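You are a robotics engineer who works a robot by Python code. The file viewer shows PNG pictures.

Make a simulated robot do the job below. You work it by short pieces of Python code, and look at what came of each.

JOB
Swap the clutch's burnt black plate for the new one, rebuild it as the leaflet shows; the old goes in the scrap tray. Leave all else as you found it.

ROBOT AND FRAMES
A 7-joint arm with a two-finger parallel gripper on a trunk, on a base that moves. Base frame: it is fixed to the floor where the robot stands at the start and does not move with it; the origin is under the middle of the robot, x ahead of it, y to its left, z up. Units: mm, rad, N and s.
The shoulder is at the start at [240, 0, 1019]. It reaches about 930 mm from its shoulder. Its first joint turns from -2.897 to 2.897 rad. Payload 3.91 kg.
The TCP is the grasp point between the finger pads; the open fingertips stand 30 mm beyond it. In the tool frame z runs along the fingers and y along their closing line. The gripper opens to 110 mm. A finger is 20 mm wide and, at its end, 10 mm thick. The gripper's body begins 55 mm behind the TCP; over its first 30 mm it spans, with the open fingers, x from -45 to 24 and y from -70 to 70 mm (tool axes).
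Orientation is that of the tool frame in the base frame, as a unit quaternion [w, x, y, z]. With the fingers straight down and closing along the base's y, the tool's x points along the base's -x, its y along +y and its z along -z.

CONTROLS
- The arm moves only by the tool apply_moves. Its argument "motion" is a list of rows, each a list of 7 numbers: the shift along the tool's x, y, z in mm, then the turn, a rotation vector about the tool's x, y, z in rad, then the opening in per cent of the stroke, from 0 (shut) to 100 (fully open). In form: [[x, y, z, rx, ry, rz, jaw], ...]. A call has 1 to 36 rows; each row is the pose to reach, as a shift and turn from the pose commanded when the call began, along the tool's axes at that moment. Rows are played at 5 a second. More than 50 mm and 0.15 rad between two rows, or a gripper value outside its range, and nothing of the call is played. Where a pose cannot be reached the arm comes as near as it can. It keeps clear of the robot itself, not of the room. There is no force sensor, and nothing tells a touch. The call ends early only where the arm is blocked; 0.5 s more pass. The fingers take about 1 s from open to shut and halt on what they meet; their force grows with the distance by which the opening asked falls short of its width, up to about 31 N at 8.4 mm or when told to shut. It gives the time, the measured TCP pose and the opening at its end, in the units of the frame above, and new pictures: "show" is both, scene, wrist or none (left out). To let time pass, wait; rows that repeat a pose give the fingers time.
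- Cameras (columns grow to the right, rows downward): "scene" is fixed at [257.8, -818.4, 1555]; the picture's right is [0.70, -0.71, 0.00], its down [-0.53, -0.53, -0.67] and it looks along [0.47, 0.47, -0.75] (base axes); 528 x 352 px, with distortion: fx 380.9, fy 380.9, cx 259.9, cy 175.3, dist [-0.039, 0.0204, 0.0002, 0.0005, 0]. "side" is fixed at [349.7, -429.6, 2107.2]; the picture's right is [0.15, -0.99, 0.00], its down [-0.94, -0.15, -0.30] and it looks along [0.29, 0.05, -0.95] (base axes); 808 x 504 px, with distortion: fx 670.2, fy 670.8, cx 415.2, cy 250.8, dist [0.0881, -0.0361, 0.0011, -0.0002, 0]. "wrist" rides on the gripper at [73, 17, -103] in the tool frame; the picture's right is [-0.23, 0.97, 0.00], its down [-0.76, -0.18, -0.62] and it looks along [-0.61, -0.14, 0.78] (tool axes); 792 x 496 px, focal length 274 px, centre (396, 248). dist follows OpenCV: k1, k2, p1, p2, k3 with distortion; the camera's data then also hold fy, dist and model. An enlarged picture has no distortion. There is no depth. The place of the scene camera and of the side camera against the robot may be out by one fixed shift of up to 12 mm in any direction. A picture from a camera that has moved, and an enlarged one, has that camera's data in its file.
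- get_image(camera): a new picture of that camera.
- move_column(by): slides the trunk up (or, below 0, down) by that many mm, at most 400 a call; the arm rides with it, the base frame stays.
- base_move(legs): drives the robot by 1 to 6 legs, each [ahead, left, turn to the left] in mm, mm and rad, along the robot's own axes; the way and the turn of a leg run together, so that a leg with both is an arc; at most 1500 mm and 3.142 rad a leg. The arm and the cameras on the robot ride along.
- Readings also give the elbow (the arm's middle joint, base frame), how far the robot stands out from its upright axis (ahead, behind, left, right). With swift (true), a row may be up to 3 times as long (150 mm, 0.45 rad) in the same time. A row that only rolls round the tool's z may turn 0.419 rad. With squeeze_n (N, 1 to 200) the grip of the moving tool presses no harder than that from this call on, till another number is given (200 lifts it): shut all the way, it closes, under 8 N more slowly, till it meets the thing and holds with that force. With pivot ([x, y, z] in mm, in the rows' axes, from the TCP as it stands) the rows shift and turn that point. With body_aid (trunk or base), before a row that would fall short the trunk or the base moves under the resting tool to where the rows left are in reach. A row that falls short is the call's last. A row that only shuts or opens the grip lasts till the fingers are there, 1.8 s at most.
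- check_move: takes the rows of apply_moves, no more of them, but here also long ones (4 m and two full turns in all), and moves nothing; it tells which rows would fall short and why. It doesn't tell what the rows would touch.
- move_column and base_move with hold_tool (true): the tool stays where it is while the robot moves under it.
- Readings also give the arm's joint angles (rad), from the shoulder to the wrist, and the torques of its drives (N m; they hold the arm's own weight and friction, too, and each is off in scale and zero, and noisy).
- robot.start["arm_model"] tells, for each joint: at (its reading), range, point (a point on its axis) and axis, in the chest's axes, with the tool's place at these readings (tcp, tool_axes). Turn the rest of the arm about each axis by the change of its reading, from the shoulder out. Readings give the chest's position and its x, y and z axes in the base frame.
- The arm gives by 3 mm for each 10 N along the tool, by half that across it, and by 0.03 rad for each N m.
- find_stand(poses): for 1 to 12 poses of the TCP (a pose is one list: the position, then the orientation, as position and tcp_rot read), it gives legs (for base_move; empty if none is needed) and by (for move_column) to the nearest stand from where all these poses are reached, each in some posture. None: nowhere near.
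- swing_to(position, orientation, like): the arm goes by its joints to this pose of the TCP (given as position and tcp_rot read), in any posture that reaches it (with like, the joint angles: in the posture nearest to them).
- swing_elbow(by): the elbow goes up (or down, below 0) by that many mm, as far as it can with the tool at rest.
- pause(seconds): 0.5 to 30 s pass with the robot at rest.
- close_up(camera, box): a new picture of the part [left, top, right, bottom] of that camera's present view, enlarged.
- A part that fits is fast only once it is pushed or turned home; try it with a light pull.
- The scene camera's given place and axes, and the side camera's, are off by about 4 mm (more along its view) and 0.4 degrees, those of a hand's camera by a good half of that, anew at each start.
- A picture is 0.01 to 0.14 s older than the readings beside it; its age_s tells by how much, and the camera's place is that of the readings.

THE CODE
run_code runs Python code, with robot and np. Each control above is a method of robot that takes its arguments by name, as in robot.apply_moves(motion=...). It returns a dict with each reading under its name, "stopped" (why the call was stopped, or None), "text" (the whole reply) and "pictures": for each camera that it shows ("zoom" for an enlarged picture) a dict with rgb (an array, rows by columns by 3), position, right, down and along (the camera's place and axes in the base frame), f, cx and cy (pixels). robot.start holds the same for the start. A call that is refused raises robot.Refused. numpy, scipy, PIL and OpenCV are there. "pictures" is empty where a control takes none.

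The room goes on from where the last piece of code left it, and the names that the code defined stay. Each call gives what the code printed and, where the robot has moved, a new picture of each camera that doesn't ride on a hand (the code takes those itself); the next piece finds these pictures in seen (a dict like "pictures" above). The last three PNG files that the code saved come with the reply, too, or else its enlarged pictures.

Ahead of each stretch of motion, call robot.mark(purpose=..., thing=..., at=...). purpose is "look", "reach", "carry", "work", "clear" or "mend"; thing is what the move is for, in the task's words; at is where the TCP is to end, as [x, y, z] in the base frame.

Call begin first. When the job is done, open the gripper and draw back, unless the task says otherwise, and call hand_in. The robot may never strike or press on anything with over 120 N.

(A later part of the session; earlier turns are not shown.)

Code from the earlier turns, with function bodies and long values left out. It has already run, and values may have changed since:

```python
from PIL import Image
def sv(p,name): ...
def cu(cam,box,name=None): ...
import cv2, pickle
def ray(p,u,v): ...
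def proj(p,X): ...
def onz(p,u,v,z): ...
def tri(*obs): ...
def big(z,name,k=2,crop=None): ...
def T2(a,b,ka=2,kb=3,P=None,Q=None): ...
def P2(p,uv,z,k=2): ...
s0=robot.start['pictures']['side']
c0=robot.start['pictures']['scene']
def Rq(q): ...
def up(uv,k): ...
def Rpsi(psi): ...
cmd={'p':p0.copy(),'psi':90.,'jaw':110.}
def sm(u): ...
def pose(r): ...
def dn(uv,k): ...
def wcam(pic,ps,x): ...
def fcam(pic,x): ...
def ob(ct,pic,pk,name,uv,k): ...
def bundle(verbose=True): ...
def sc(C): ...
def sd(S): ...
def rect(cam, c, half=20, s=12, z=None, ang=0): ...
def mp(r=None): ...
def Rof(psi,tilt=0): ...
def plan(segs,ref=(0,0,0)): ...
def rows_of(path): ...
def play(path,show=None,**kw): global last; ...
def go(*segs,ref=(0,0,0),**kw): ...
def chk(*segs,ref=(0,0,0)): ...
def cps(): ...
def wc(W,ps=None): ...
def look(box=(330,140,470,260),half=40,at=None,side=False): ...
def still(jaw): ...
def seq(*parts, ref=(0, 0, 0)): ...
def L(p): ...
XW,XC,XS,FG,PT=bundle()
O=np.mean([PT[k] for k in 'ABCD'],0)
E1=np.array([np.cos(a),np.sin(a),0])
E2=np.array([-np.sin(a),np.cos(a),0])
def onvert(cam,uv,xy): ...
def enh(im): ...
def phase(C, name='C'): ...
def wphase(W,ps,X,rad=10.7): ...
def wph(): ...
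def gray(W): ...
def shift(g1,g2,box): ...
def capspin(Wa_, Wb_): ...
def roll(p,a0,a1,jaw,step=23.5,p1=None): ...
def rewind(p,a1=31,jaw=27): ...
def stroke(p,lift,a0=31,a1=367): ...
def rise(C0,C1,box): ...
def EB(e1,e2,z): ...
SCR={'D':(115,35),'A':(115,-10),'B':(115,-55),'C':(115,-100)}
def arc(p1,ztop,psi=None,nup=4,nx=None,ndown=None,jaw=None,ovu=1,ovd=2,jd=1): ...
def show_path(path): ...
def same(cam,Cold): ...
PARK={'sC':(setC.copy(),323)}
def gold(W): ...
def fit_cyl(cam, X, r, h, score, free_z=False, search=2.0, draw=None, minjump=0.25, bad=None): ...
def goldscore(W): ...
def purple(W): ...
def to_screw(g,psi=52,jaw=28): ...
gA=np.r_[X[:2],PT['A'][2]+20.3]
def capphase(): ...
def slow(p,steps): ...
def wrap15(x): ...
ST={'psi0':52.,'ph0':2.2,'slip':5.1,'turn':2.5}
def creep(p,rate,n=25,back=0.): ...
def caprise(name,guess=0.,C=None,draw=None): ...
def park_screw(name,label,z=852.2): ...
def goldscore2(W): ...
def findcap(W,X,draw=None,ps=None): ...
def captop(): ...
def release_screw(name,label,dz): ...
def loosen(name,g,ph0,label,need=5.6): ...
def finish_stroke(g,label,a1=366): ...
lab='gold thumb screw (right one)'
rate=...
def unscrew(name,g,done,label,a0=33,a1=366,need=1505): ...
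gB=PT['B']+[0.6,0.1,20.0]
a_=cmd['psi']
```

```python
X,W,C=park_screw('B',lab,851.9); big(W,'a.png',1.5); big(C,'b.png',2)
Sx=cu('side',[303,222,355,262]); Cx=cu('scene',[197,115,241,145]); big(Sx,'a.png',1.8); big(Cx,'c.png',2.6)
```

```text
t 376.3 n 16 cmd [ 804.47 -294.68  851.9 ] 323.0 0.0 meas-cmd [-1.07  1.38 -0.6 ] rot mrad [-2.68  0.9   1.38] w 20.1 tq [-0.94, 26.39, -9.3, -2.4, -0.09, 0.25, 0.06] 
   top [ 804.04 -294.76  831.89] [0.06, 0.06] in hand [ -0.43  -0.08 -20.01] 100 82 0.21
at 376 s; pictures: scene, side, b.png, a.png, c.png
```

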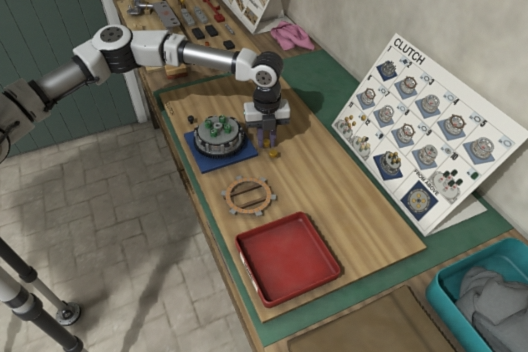

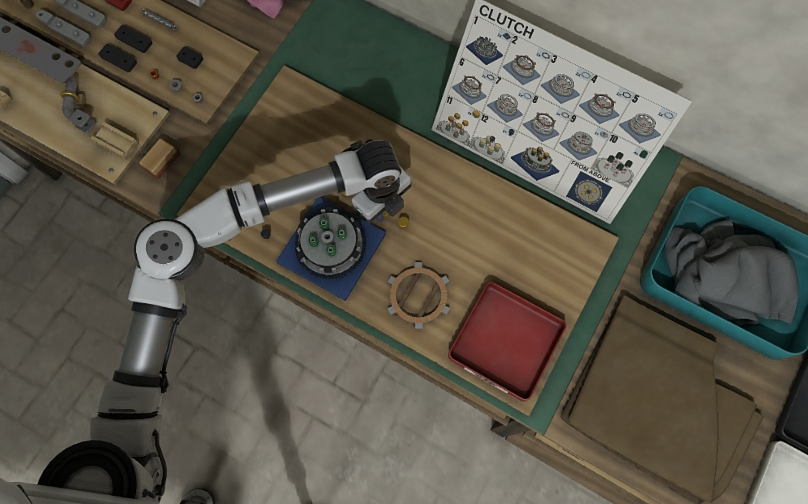

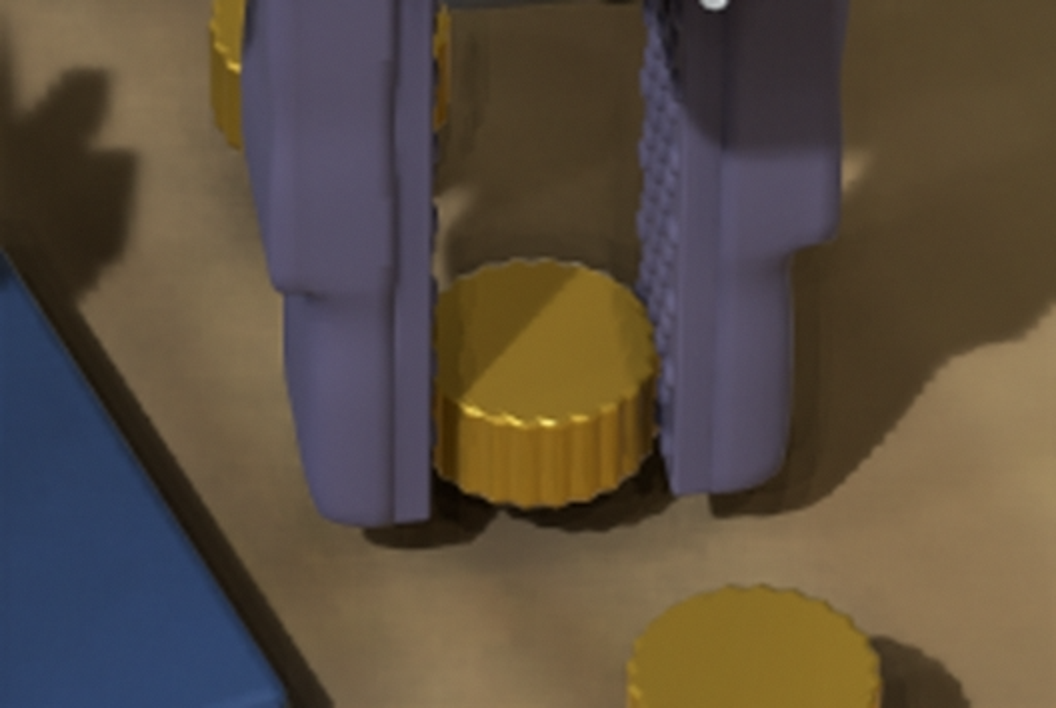

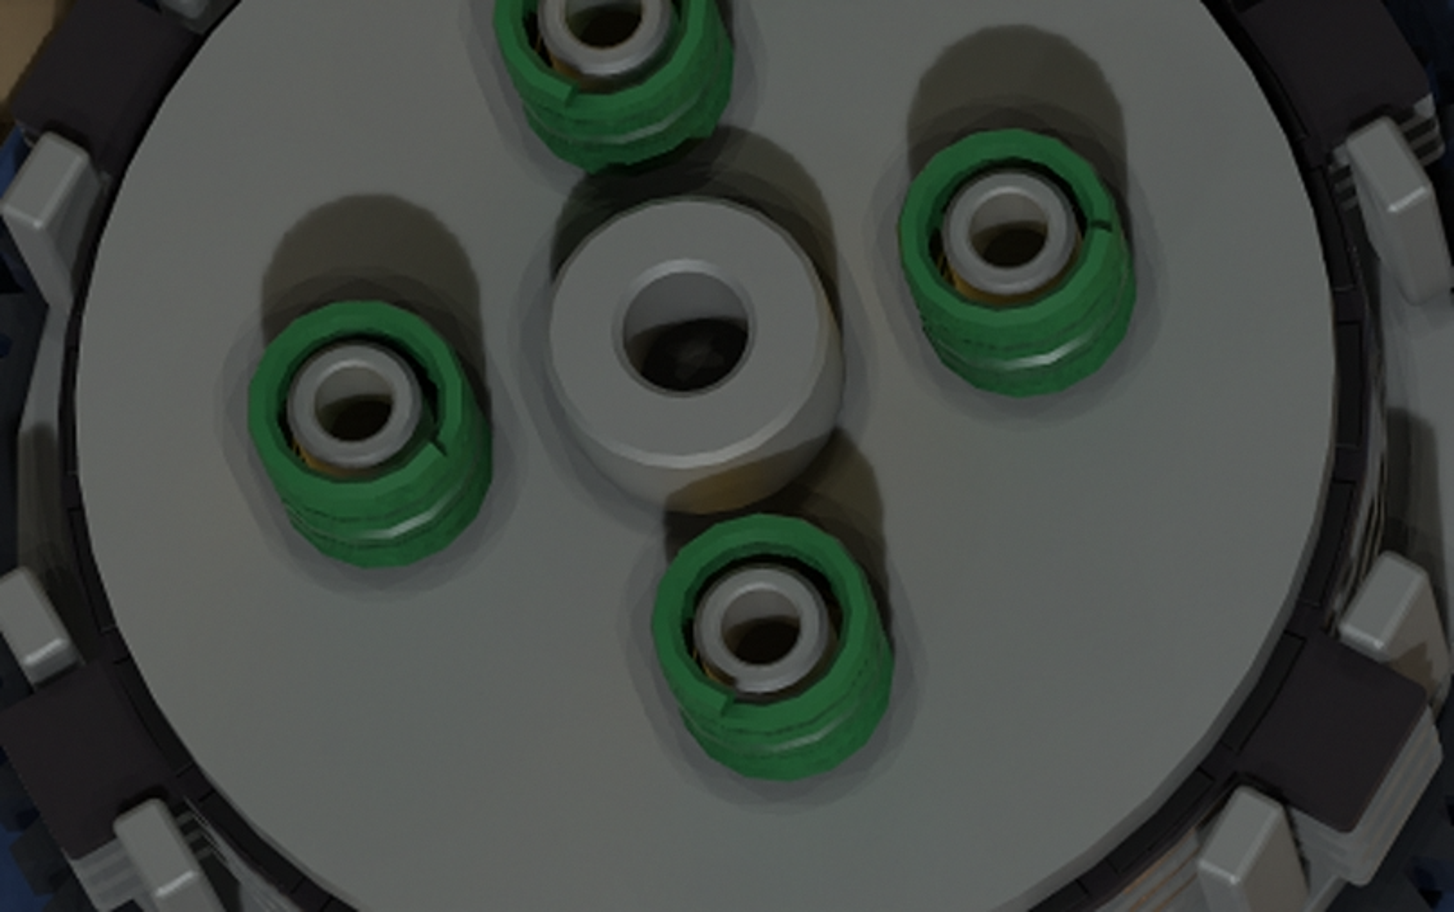

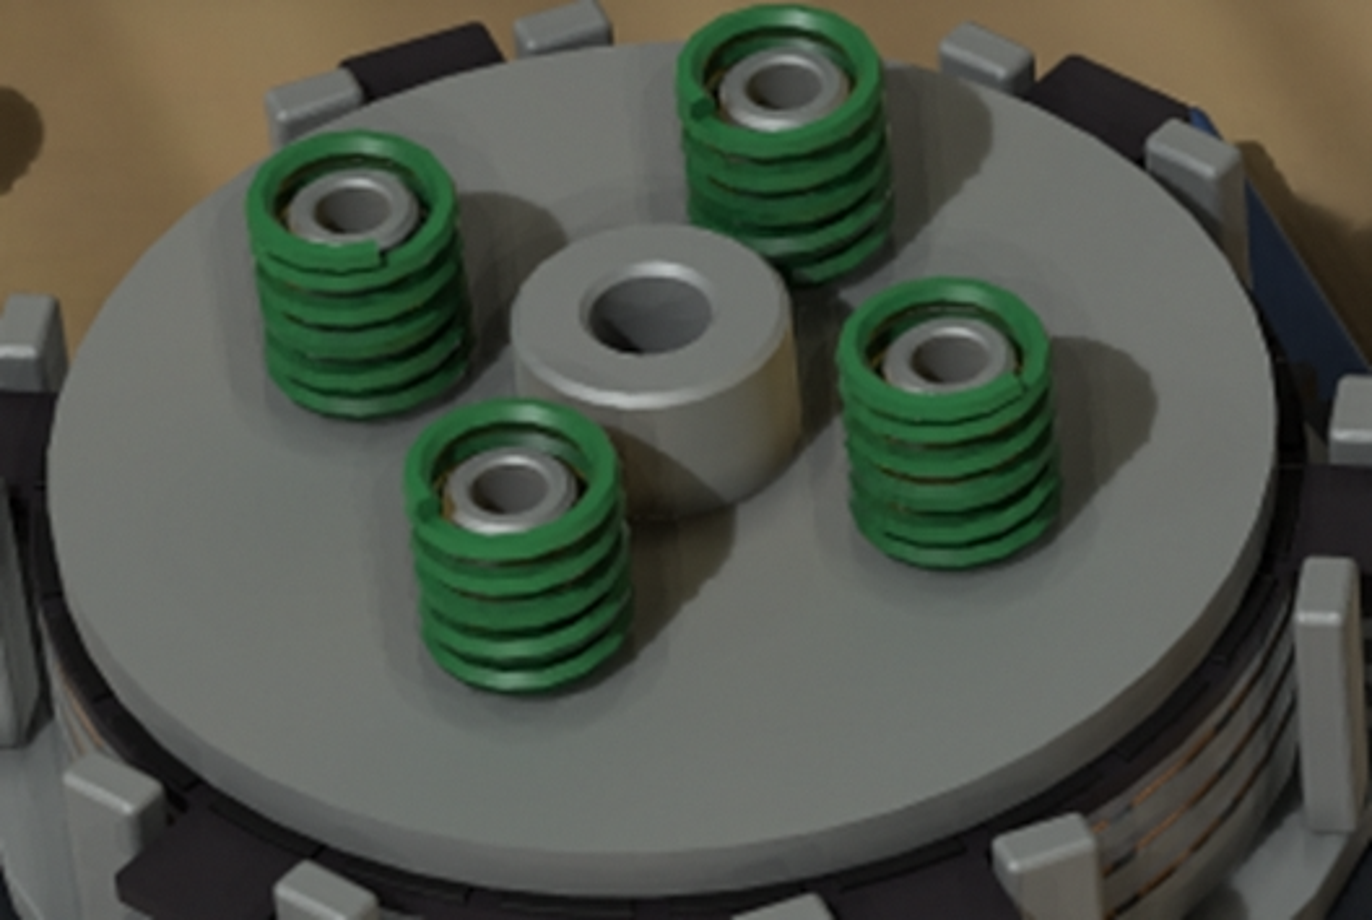

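```python
def T3(a,b,ka=1.8,kb=2.6): return tri((sd(Sx),*dn(a,ka)),(sc(Cx),*dn(b,kb)))
POST={}
for n,a,b in [('A',(604,17),(781,88)),('B',(1009,227),(947,359)),('C',(761,626),(509,488)),('D',(354,403),(351,210))]:
    X,e=T3(a,b); POST[n]=X; print(n,X,e,X-PT[n])
Xb,e=T3((685,327),(649,308)); print('boss',Xb,e)
print('spring top C',onvert(sc(Cx),dn((512,470),2.6),POST['C']))
o,d=ray(sc(Cx),*dn((520,692),2.6)); h=-d[:2]/np.linalg.norm(d[:2])
print('spring bottom C',onvert(sc(Cx),dn((523,692),2.6),POST['C'][:2]+h*8.9))
print('plate top',onvert(sc(Cx),dn((690,852),2.6),O[:2]+h*53),onvert(sc(Cx),dn((640,42),2.6),O[:2]-h*53),'plate bottom',onvert(sc(Cx),dn((693,893),2.6),O[:2]+h*53))
f=lambda a,b,z: np.linalg.norm(onz(sd(Sx),*dn(a,1.8),z)-onz(sd(Sx),*dn(b,1.8),z))
print('post OD',f((694,626),(829,626),891),'hole',f((722,626),(800,626),891),'spring OD',f((651,622),(869,622),893),'ID',f((683,622),(840,622),893),'boss',f((550,335),(834,335),887),'plate',f((78,390),(1335,390),874))
```

```text
A [ 740.91 -191.33  891.73] [0.12, 0.12] [ -0.97  -0.4  -11.94]
B [ 727.81 -228.09  891.52] [0.19, 0.19] [ -0.01   0.17 -12.6 ]
C [ 690.56 -214.57  891.75] [0.01, 0.01] [ -0.32  -0.52 -12.1 ]
D [ 704.27 -177.44  891.61] [0.02, 0.02] [ -0.57  -0.43 -12.01]
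boss [ 715.9  -202.75  888.94] [0.03, 0.03]
spring top C [ 690.91 -214.83  893.69]
spring bottom C [ 684.64 -221.28  876.86]
plate top [ 683.29 -244.02  874.46] [ 749.17 -160.94  874.48] plate bottom [ 683.19 -243.95  869.78]
post OD 11.153446130194427 hole 6.444213588961368 spring OD 17.98239591622125 ID 12.950622957841732 boss 23.679557109265996 plate 105.81291698293764
at 376 s; pictures: none, as the robot has not moved
```

```python
S=cu('side',[250,130,560,330]); big(S,'c.png',1.5)
c=proj(sc(c0),O)[0]; print(c)
C=cu('scene',[int(c[0]-45),int(c[1]-28),int(c[0]+45),int(c[1]+32)]); big(C,'b.png',2)
W=robot.get_image(camera='wrist')['pictures']['wrist']; big(W,'a.png',1.5)
print(proj(sd(s0),O))
```

```text
[217.36 120.46]
[[326.16 233.63]]
at 376 s; pictures: c.png, b.png, a.png
```

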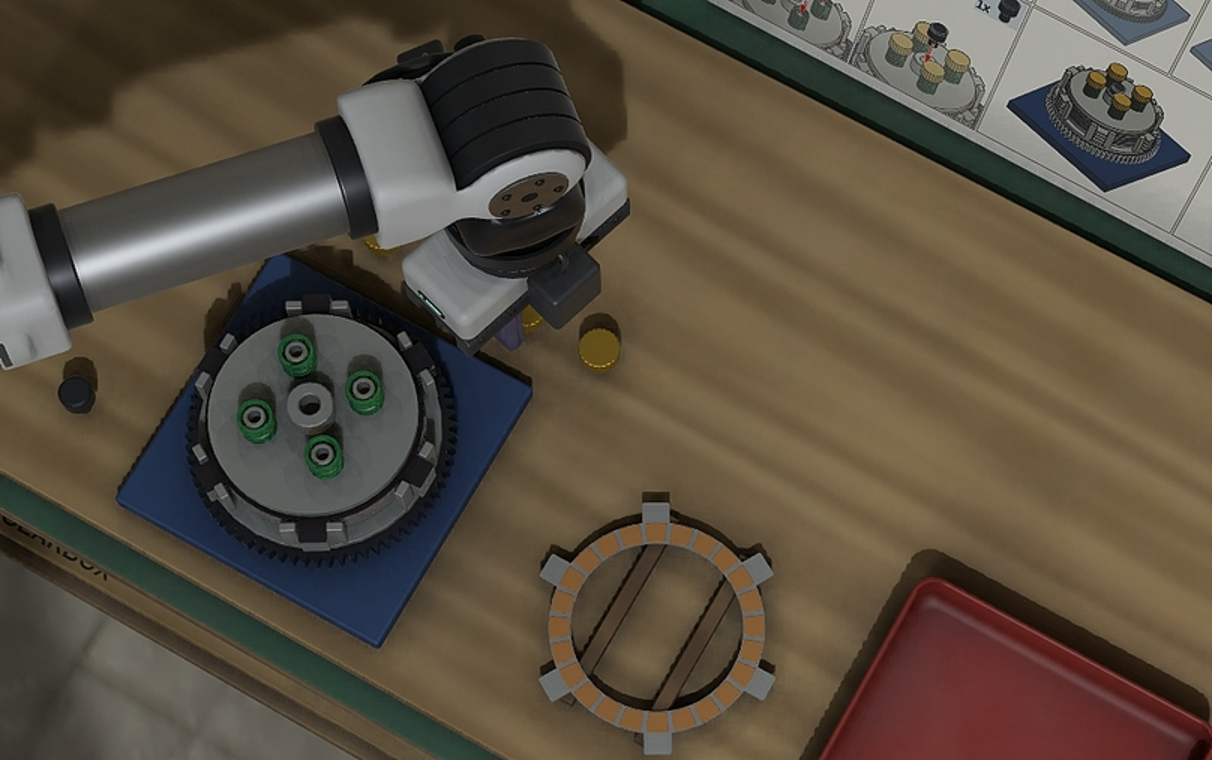

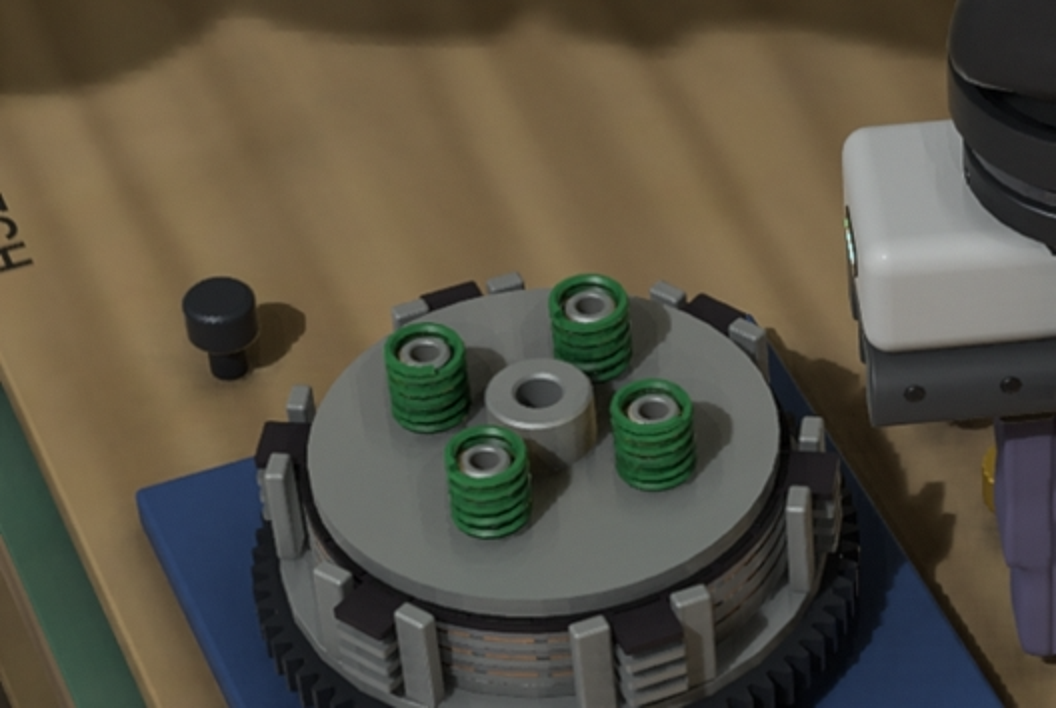

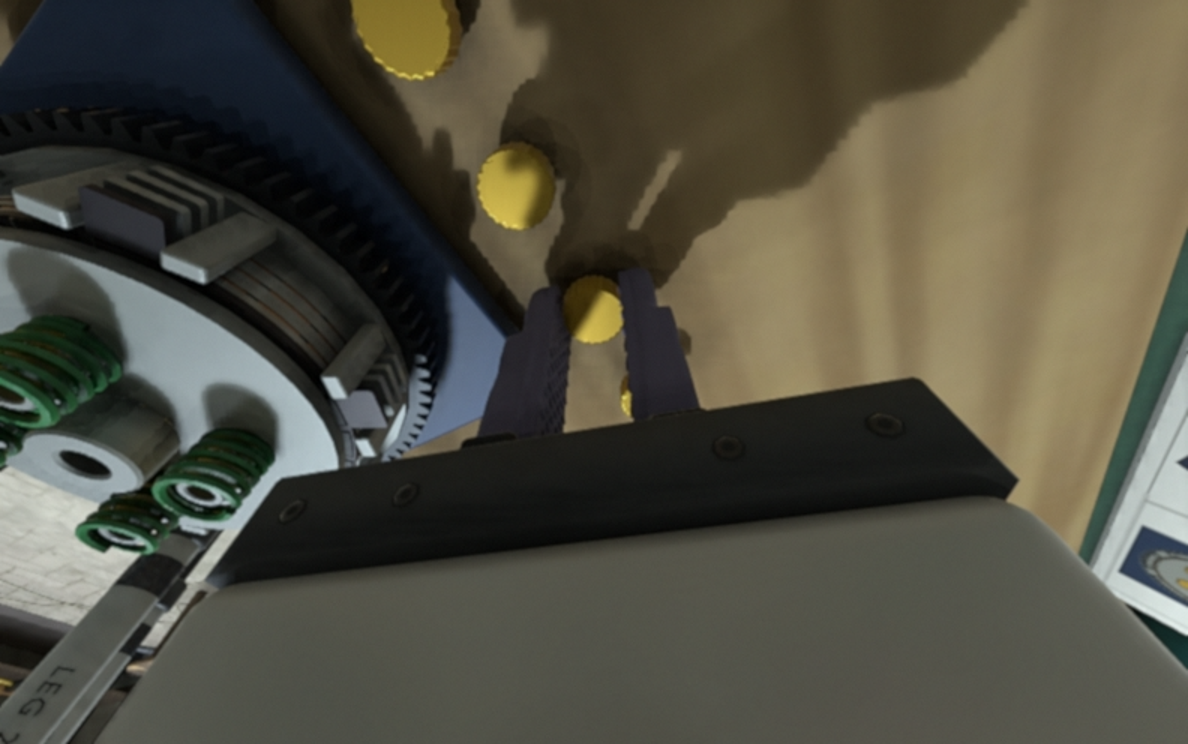

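```python
print(lab)
W,C=release_screw('B',lab,-0.3)
big(W,'a.png',1.2)
c=proj(sc(c0),O)[0]
C1=cu('scene',[int(c[0]-24),int(c[1]-10),int(c[0]+24),int(c[1]+22)]); big(C1,'b.png',2)
c=proj(sd(s0),O)[0]
S1=cu('side',[int(c[0]-40),int(c[1]-25),int(c[0]+40),int(c[1]+25)]); big(S1,'c.png',1.5)
```

```text
gold thumb screw (right one)
t 377.2 n 2 cmd [ 804.47 -294.68  851.6 ] 323.0 0.0 meas-cmd [-0.87  1.58 -0.7 ] rot mrad [-2.68  0.9   1.38] w 27.1 tq [-0.7, 26.84, -9.25, -2.16, -0.09, 0.19, 0.01] 
   top [ 804.14 -294.81  832.01] [0.05, 0.05] in hand [ -0.33  -0.13 -19.59] 102 103 0.21
at 377 s; pictures: scene, side, a.png, b.png, c.png
```

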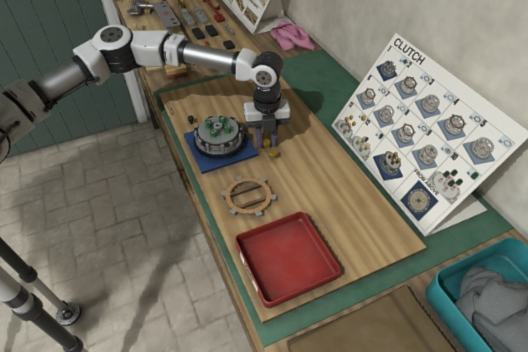

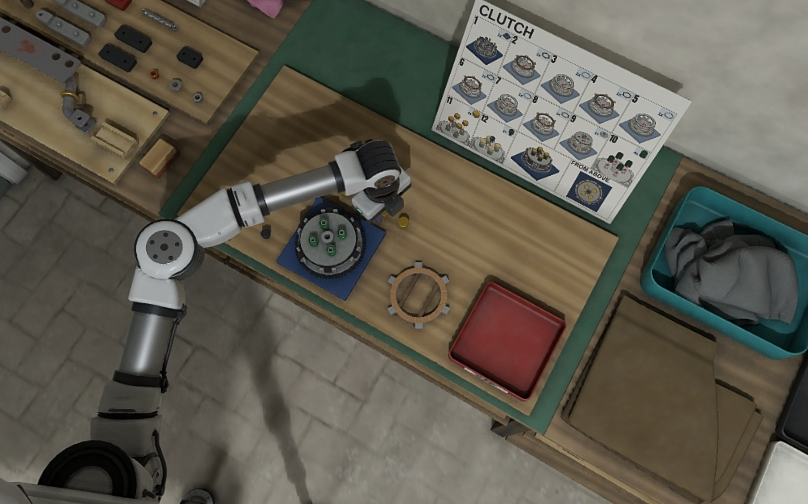

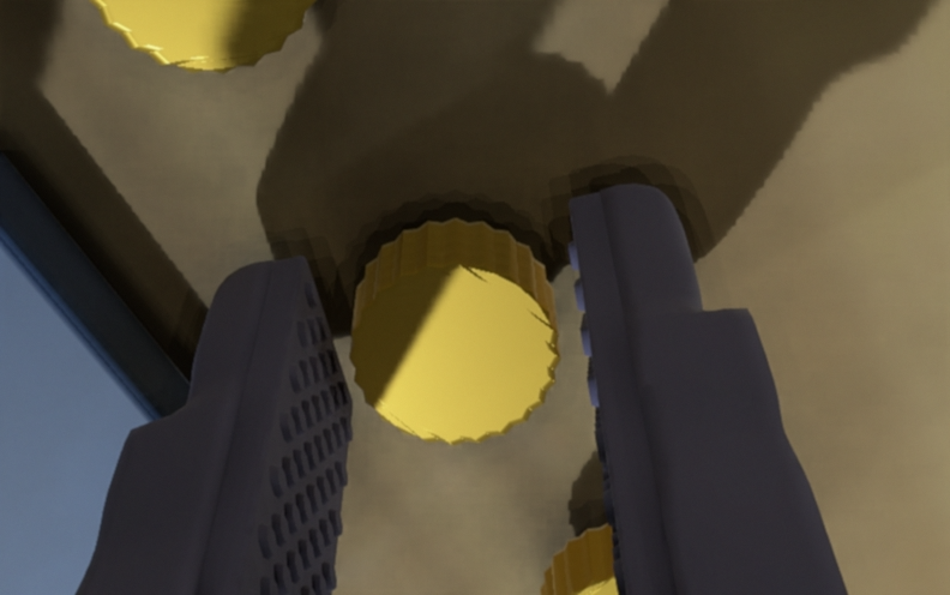

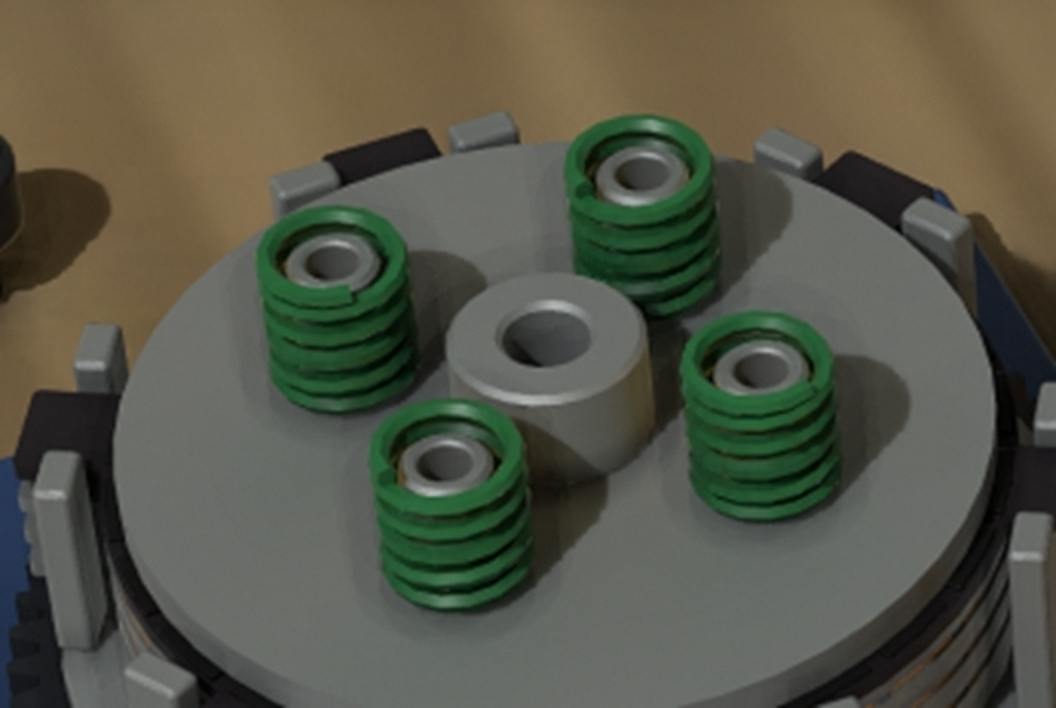

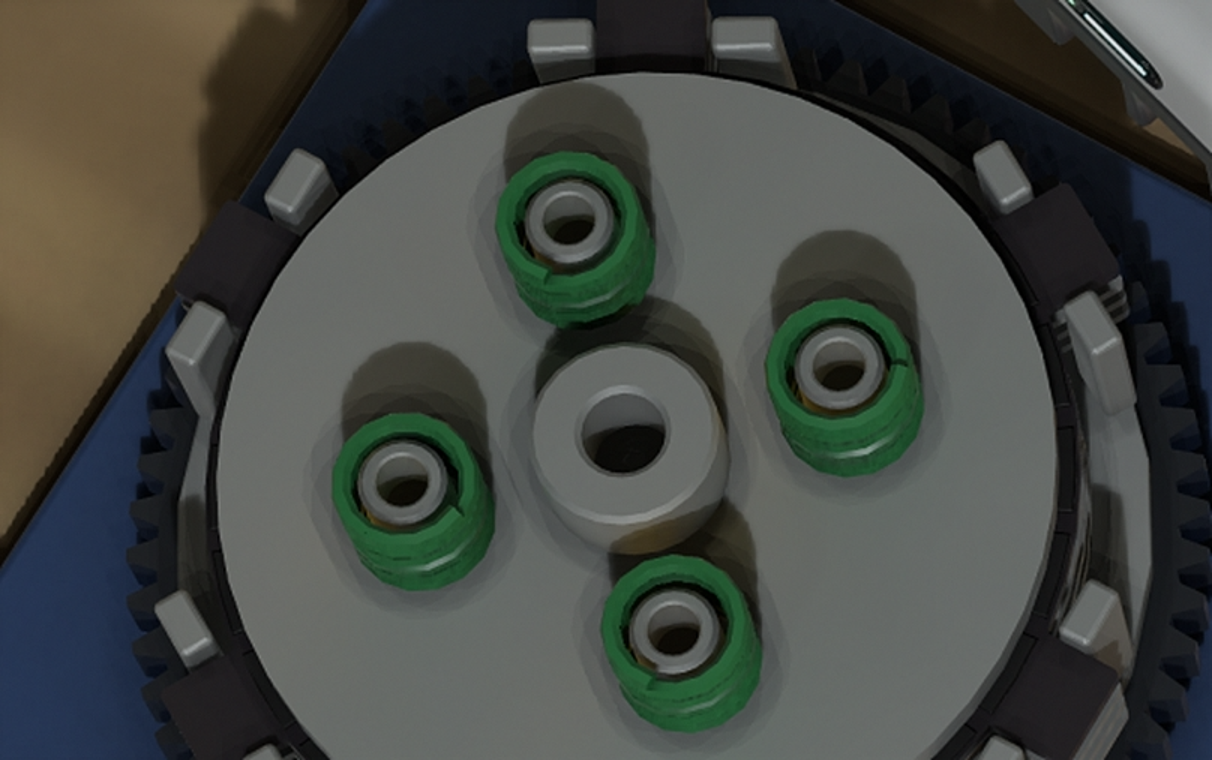

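```python
def greenscore(W):
    im=cv2.GaussianBlur(W['rgb'].astype(np.float32),(0,0),0.6); s=im.sum(2)+25
    a=(im[...,1]-im[...,0])/s
    return np.clip((a-0.05)/0.12,0,1).astype(np.float32)
SP={}
for k in 'ABCD':
    X0=np.r_[POST[k][:2],893.6]
    Xs,i1=fit_cyl(sd(S1),X0,8.9,18.8,greenscore(S1),draw='s%s.png'%k)
    Xc,i2=fit_cyl(sc(C1),X0,8.9,18.8,greenscore(C1),draw='c%s.png'%k)
    X,e=tri((sd(S1),*proj(sd(S1),Xs)[0]),(sc(C1),*proj(sc(C1),Xc)[0]))
    SP[k]=X; print(k,X,e,X-X0,i1,i2)
print(SCR)
for k in ['sA','sB','sC','sD']: p=PARK[k][0]-O; print(k,p@E1,p@E2)
Image.fromarray(np.hstack([rect(sd(S1),SP[k],13,12) for k in 'ABCD'])).save('a.png')
cu('side',[200,60,640,420],'b.png');
```

```text
A [ 741.03 -191.08  893.46] [0.13, 0.13] [ 0.12  0.24 -0.14] {'n': 102, 'near': -0.21, 'far': -0.13, 'rms': 0.15, 'phase': 1.1} {'n': 53, 'near': -0.8, 'far': -0.02, 'rms': 0.06, 'phase': 1.5}
B [ 726.74 -228.67  895.2 ] [0.05, 0.05] [-1.07 -0.58  1.6 ] {'n': 104, 'near': -0.18, 'far': -0.14, 'rms': 0.16, 'phase': -3.4} {'n': 59, 'near': -0.02, 'far': -0.26, 'rms': 0.06, 'phase': 4.3}
C [ 690.35 -215.    895.59] [0.07, 0.07] [-0.2  -0.42  1.99] {'n': 104, 'near': -0.08, 'far': -0.1, 'rms': 0.1, 'phase': -0.3} {'n': 64, 'near': -0.08, 'far': -0.66, 'rms': 0.18, 'phase': 0.6}
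D [ 703.93 -177.83  893.37] [0.07, 0.07] [-0.34 -0.39 -0.23] {'n': 104, 'near': -0.18, 'far': -0.16, 'rms': 0.17, 'phase': 4.1} {'n': 55, 'near': -0.78, 'far': -0.03, 'rms': 0.07, 'phase': 3.7}
{'D': (115, 35), 'A': (115, -10), 'B': (115, -55), 'C': (115, -100)}
sA 115.31859740792345 -8.836214929801285
sB 114.73375453949797 -55.23471612903432
sC 114.99999999999989 -100.0
sD 115.10358365817562 34.26984604929143
at 377 s; pictures: cD.png, a.png, b.png
```

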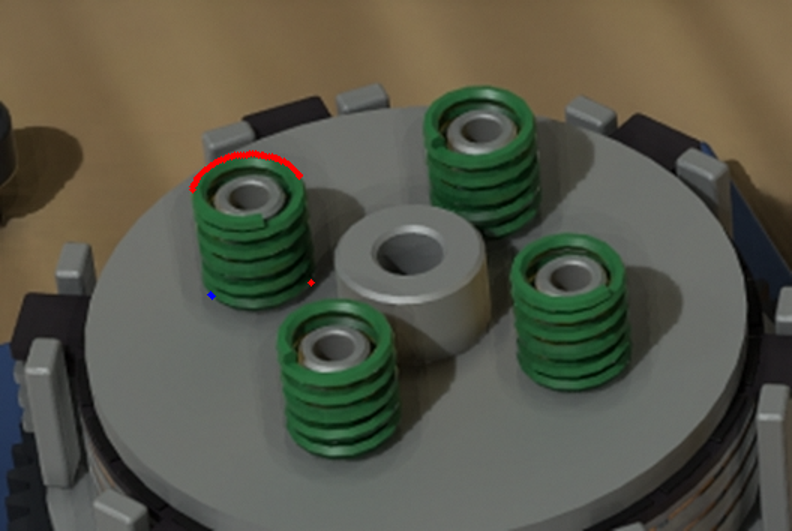

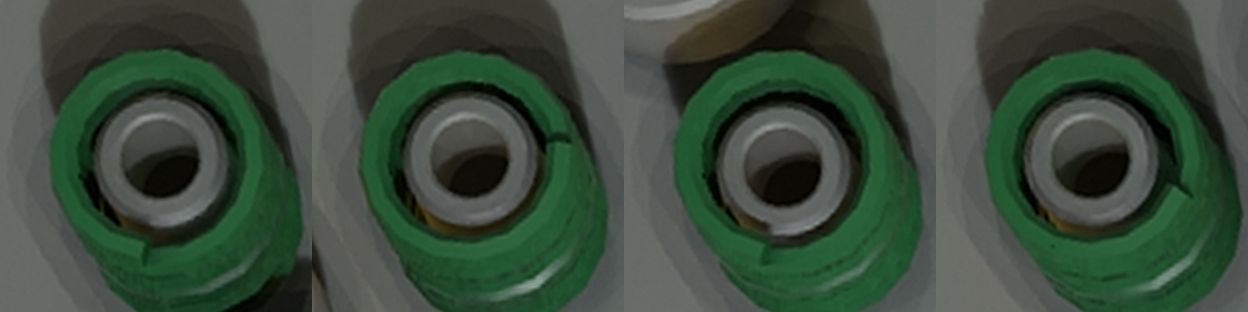

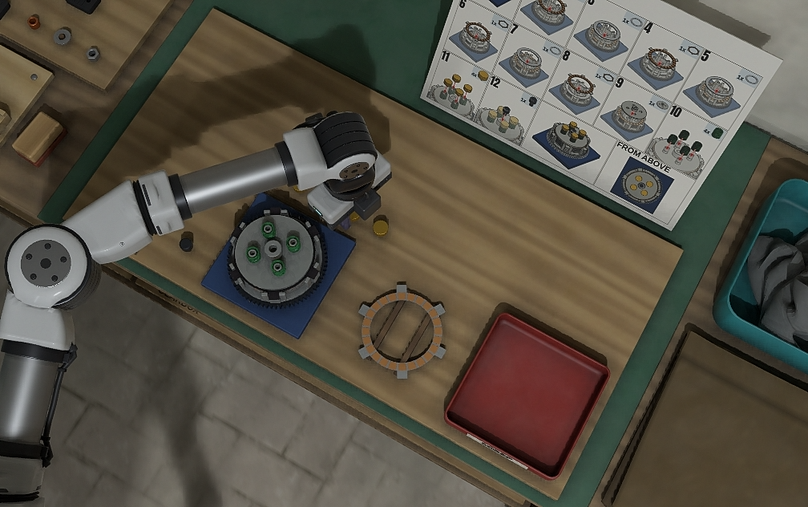

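```python
ZSP=911.8
SPR={'A':(165,-10),'C':(165,-100),'B':(165,-55),'D':(165,35)}
SLAB={'A':'green spring (far one)','B':'green spring (right one)','C':'green spring (near one)','D':'green spring (left one)'}
def findspring(W,X,draw=None,h=18.8): return fit_cyl(wc(W),X,8.8,h,greenscore(W),draw=draw,bad=purple(W))
def take_spring(k,psi,nx=6):
    g=np.r_[(PT[k][:2]+POST[k][:2])/2,ZSP]
    robot.mark(purpose='reach',thing=SLAB[k],at=L(g))
    play(seq(arc(g,948,psi=psi,nx=nx,ndown=4,ovd=2,jaw=26,jd=1),0))
    return g
gA=take_spring('A',285)
W,C=look()
print(findspring(W,np.r_[gA[:2],893.6],draw='c.png'))
```

```text
Traceback (most recent call last):
  File "code86", line 10, in <module>
    gA=take_spring('A',285)
  File "code86", line 8, in take_spring
    play(seq(arc(g,948,psi=psi,nx=nx,ndown=4,ovd=2,jaw=26,jd=1),0))
    ~~~~^^^^^^^^^^^^^^^^^^^^^^^^^^^^^^^^^^^^^^^^^^^^^^^^^^^^^^^^^^^
  File "code23", line 33, in play
    r=robot.apply_moves(motion=rows,**kw); last=r
Refused: row 6 steps farther than a row can; nothing moved
at 377 s; pictures: scene, side
```

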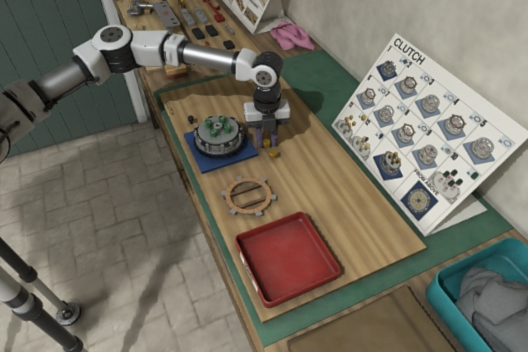

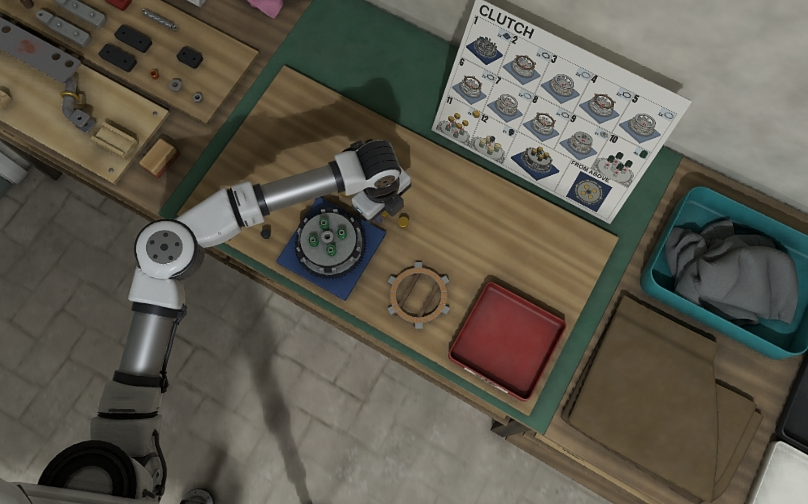

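```python
def nrows(d,dpsi,lo=5): return int(max(np.ceil(d*1.5/38),np.ceil(abs(dpsi)*1.5/8.3),lo))
def take_spring(k,psi):
    g=np.r_[(PT[k][:2]+POST[k][:2])/2,ZSP]
    robot.mark(purpose='reach',thing=SLAB[k],at=L(g))
    nx=nrows(np.linalg.norm((g-cmd['p'])[:2]),psi-cmd['psi'])
    play(seq(arc(g,948,psi=psi,nx=nx,ndown=4,ovd=2),0))
    return g
gA=take_spring('A',285)
W,C=look()
print(findspring(W,np.r_[gA[:2],893.6],draw='c.png'))
```

```text
t 380.7 n 13 cmd [ 741.39 -191.13  911.8 ] 285.0 0.0 meas-cmd [-0.99 -0.37  0.2 ] rot mrad [-2.77  5.69  1.06] w 16.6 tq [-0.71, 21.92, -10.34, -2.32, -0.09, 0.14, 0.02] 
(array([ 741.27, -190.52,  893.6 ]), {'n': 77, 'near': -0.08, 'far': -0.16, 'rms': 0.23, 'phase': -6.9})
at 381 s; pictures: scene, side, a.png, b.png, c.png
```

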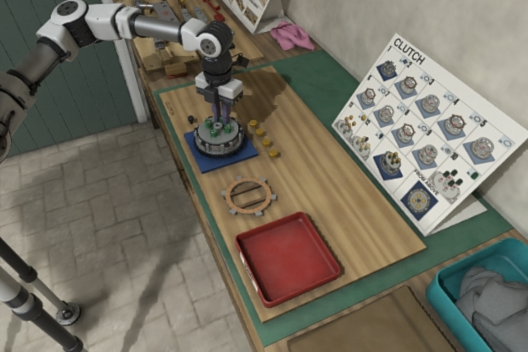

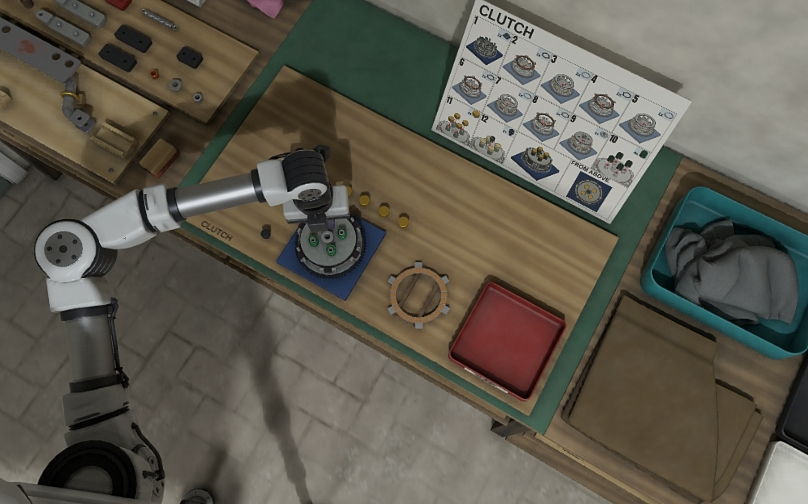

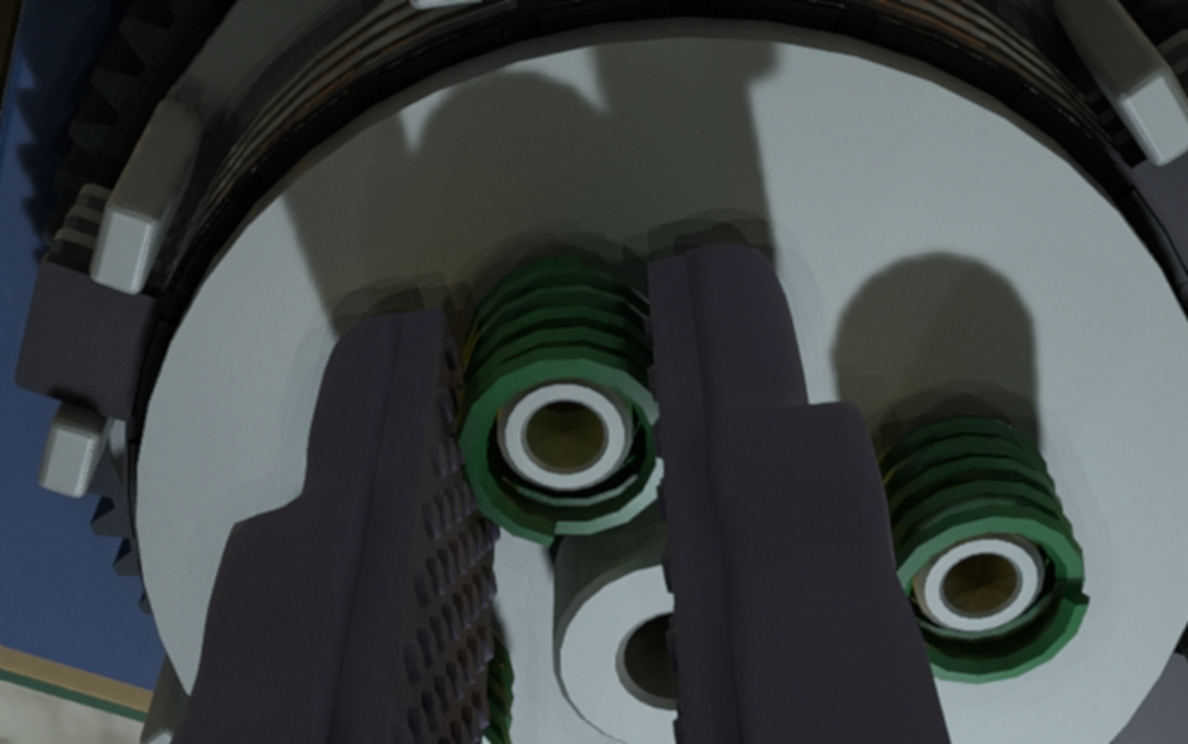

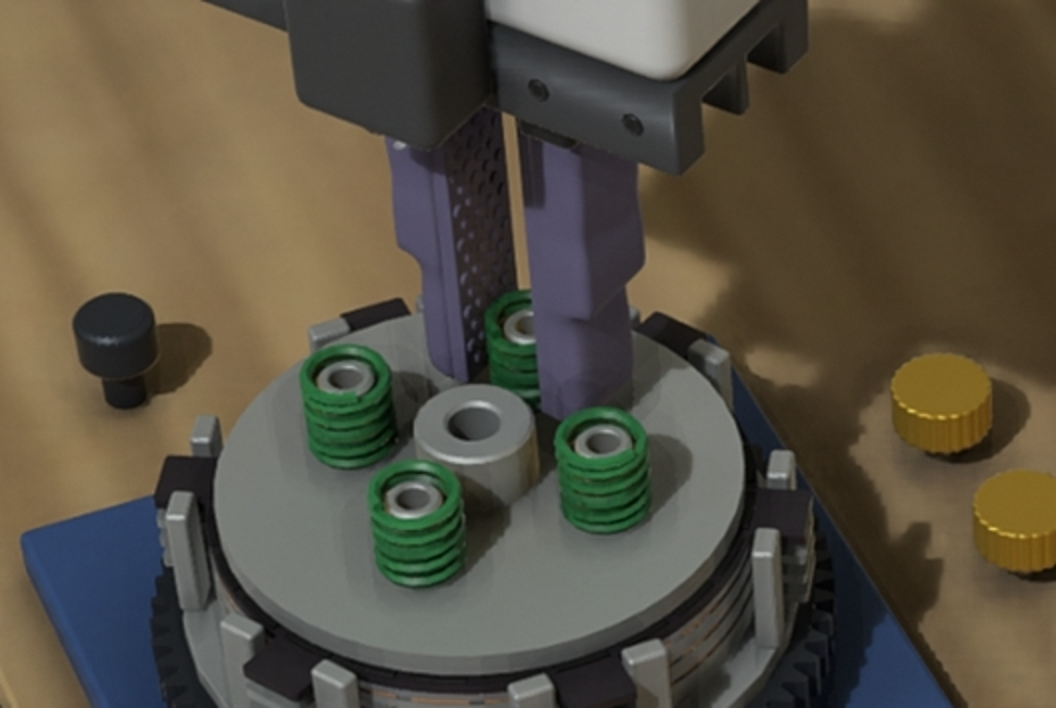

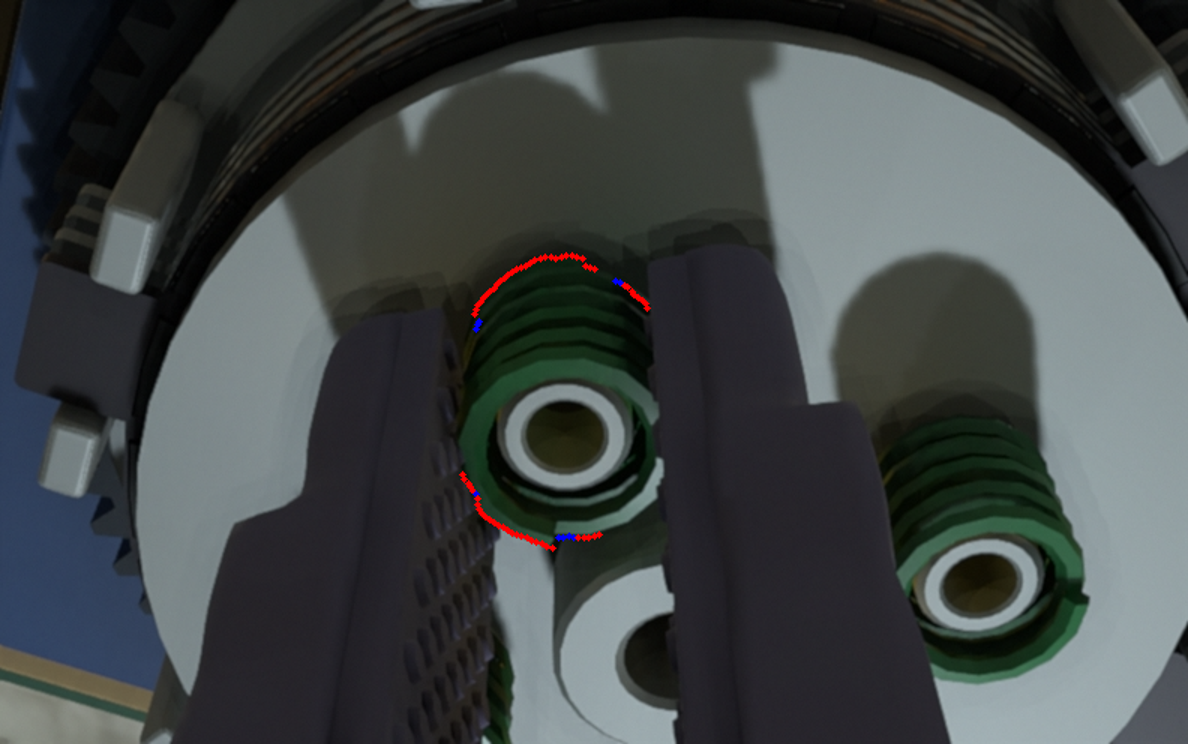

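```python
def park_spring(k,psi,z=852.6):
    p=EB(*SPR[k],z)
    robot.mark(purpose='carry',thing=SLAB[k],at=L(p))
    nx=nrows(np.linalg.norm((p-cmd['p'])[:2]),psi-cmd['psi'])
    segs=arc(p+[0,0,3],950,psi=psi,nx=nx,ndown=5,ovd=3)+[dict(p=p,n=2,ov=1)]
    play(plan(segs))
def springtop():
    X0=cmd['p']+[0,0,-18.2]; W=cu('wrist',[330,140,470,260]); c=proj(sc(c0),X0)[0]; C=cu('scene',[int(c[0]-17),int(c[1]-10),int(c[0]+17),int(c[1]+12)])
    Xw,i1=findspring(W,X0,draw='a.png'); big(C,'b.png',2); print('   spring',Xw,'in hand',Xw-cmd['p'],i1); return Xw,W,C
park_spring('A',280)
X,W,C=springtop()
```

```text
t 383.5 n 12 cmd [ 867.15 -270.28  852.6 ] 280.0 0.0 meas-cmd [-2.05  0.68 -0.5 ] rot mrad [ 2.17 -1.82 -2.27] w 16.6 tq [-0.86, 29.17, -7.71, -1.17, -0.09, 0.23, 0.0] 
   spring [ 867.   -269.54  834.4 ] in hand [ -0.15   0.73 -18.2 ] {'n': 68, 'near': -0.11, 'far': -0.12, 'rms': 0.18, 'phase': 4.5}
at 383 s; pictures: scene, side, a.png, b.png
```

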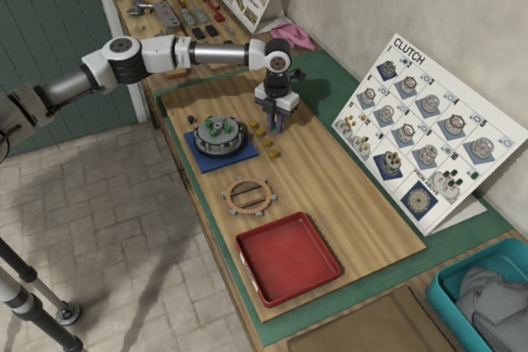

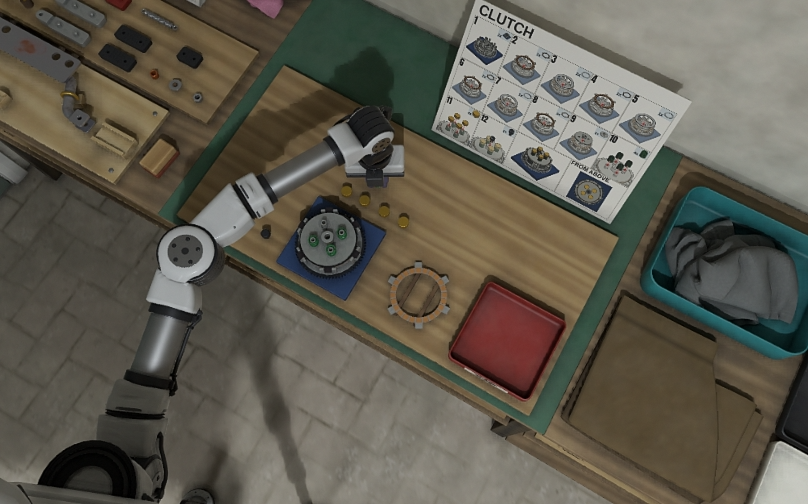

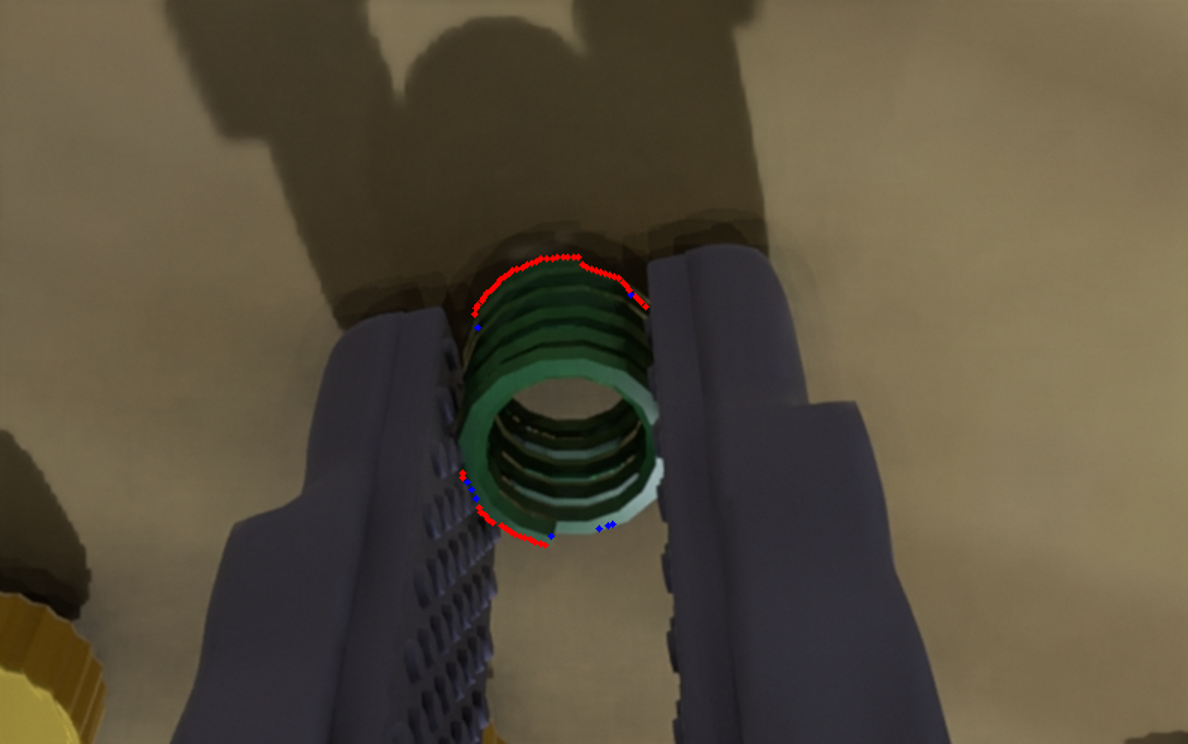

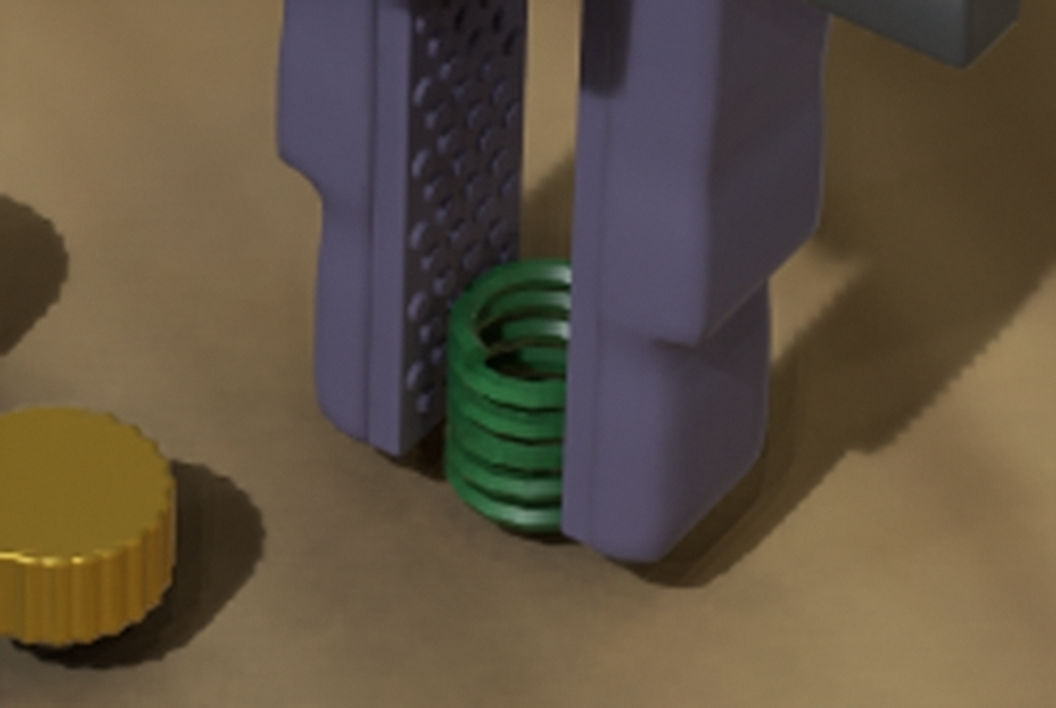

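```python
def release_spring(k):
    robot.mark(purpose='clear',thing=SLAB[k],at=L(cmd['p']))
    play(seq(26))
    X,W,C=springtop(); PARK['g'+k]=(np.r_[X[:2],cmd['p'][2]],cmd['psi']); return W,C
W2,C2=release_spring('A')
gC=take_spring('C',275)
W,C=look()
print(findspring(W,np.r_[gC[:2],893.6])); big(C2,'c.png',1.5)
```

```text
t 384.2 n 1 cmd [ 867.15 -270.28  852.6 ] 280.0 0.0 meas-cmd [-2.05  0.78 -0.4 ] rot mrad [ 2.17 -1.82 -2.27] w 26.6 tq [-0.77, 28.54, -7.65, -1.44, -0.09, 0.16, 0.02] 
   spring [ 869.05 -270.35  834.4 ] in hand [  1.89  -0.07 -18.2 ] {'n': 57, 'near': -0.07, 'far': -0.08, 'rms': 0.08, 'phase': -2.1}
t 387.8 n 14 cmd [ 690.71 -214.31  911.8 ] 275.0 0.0 meas-cmd [-1.31  1.21 -0.1 ] rot mrad [-5.91 -2.26  2.76] w 17.2 tq [-1.63, 20.4, -9.9, -2.77, 0.08, 0.54, 0.02] 
(array([ 691.53, -213.68,  893.6 ]), {'n': 56, 'near': -0.18, 'far': -0.28, 'rms': 0.21, 'phase': -4.9})
at 388 s; pictures: scene, side, a.png, b.png, c.png
```

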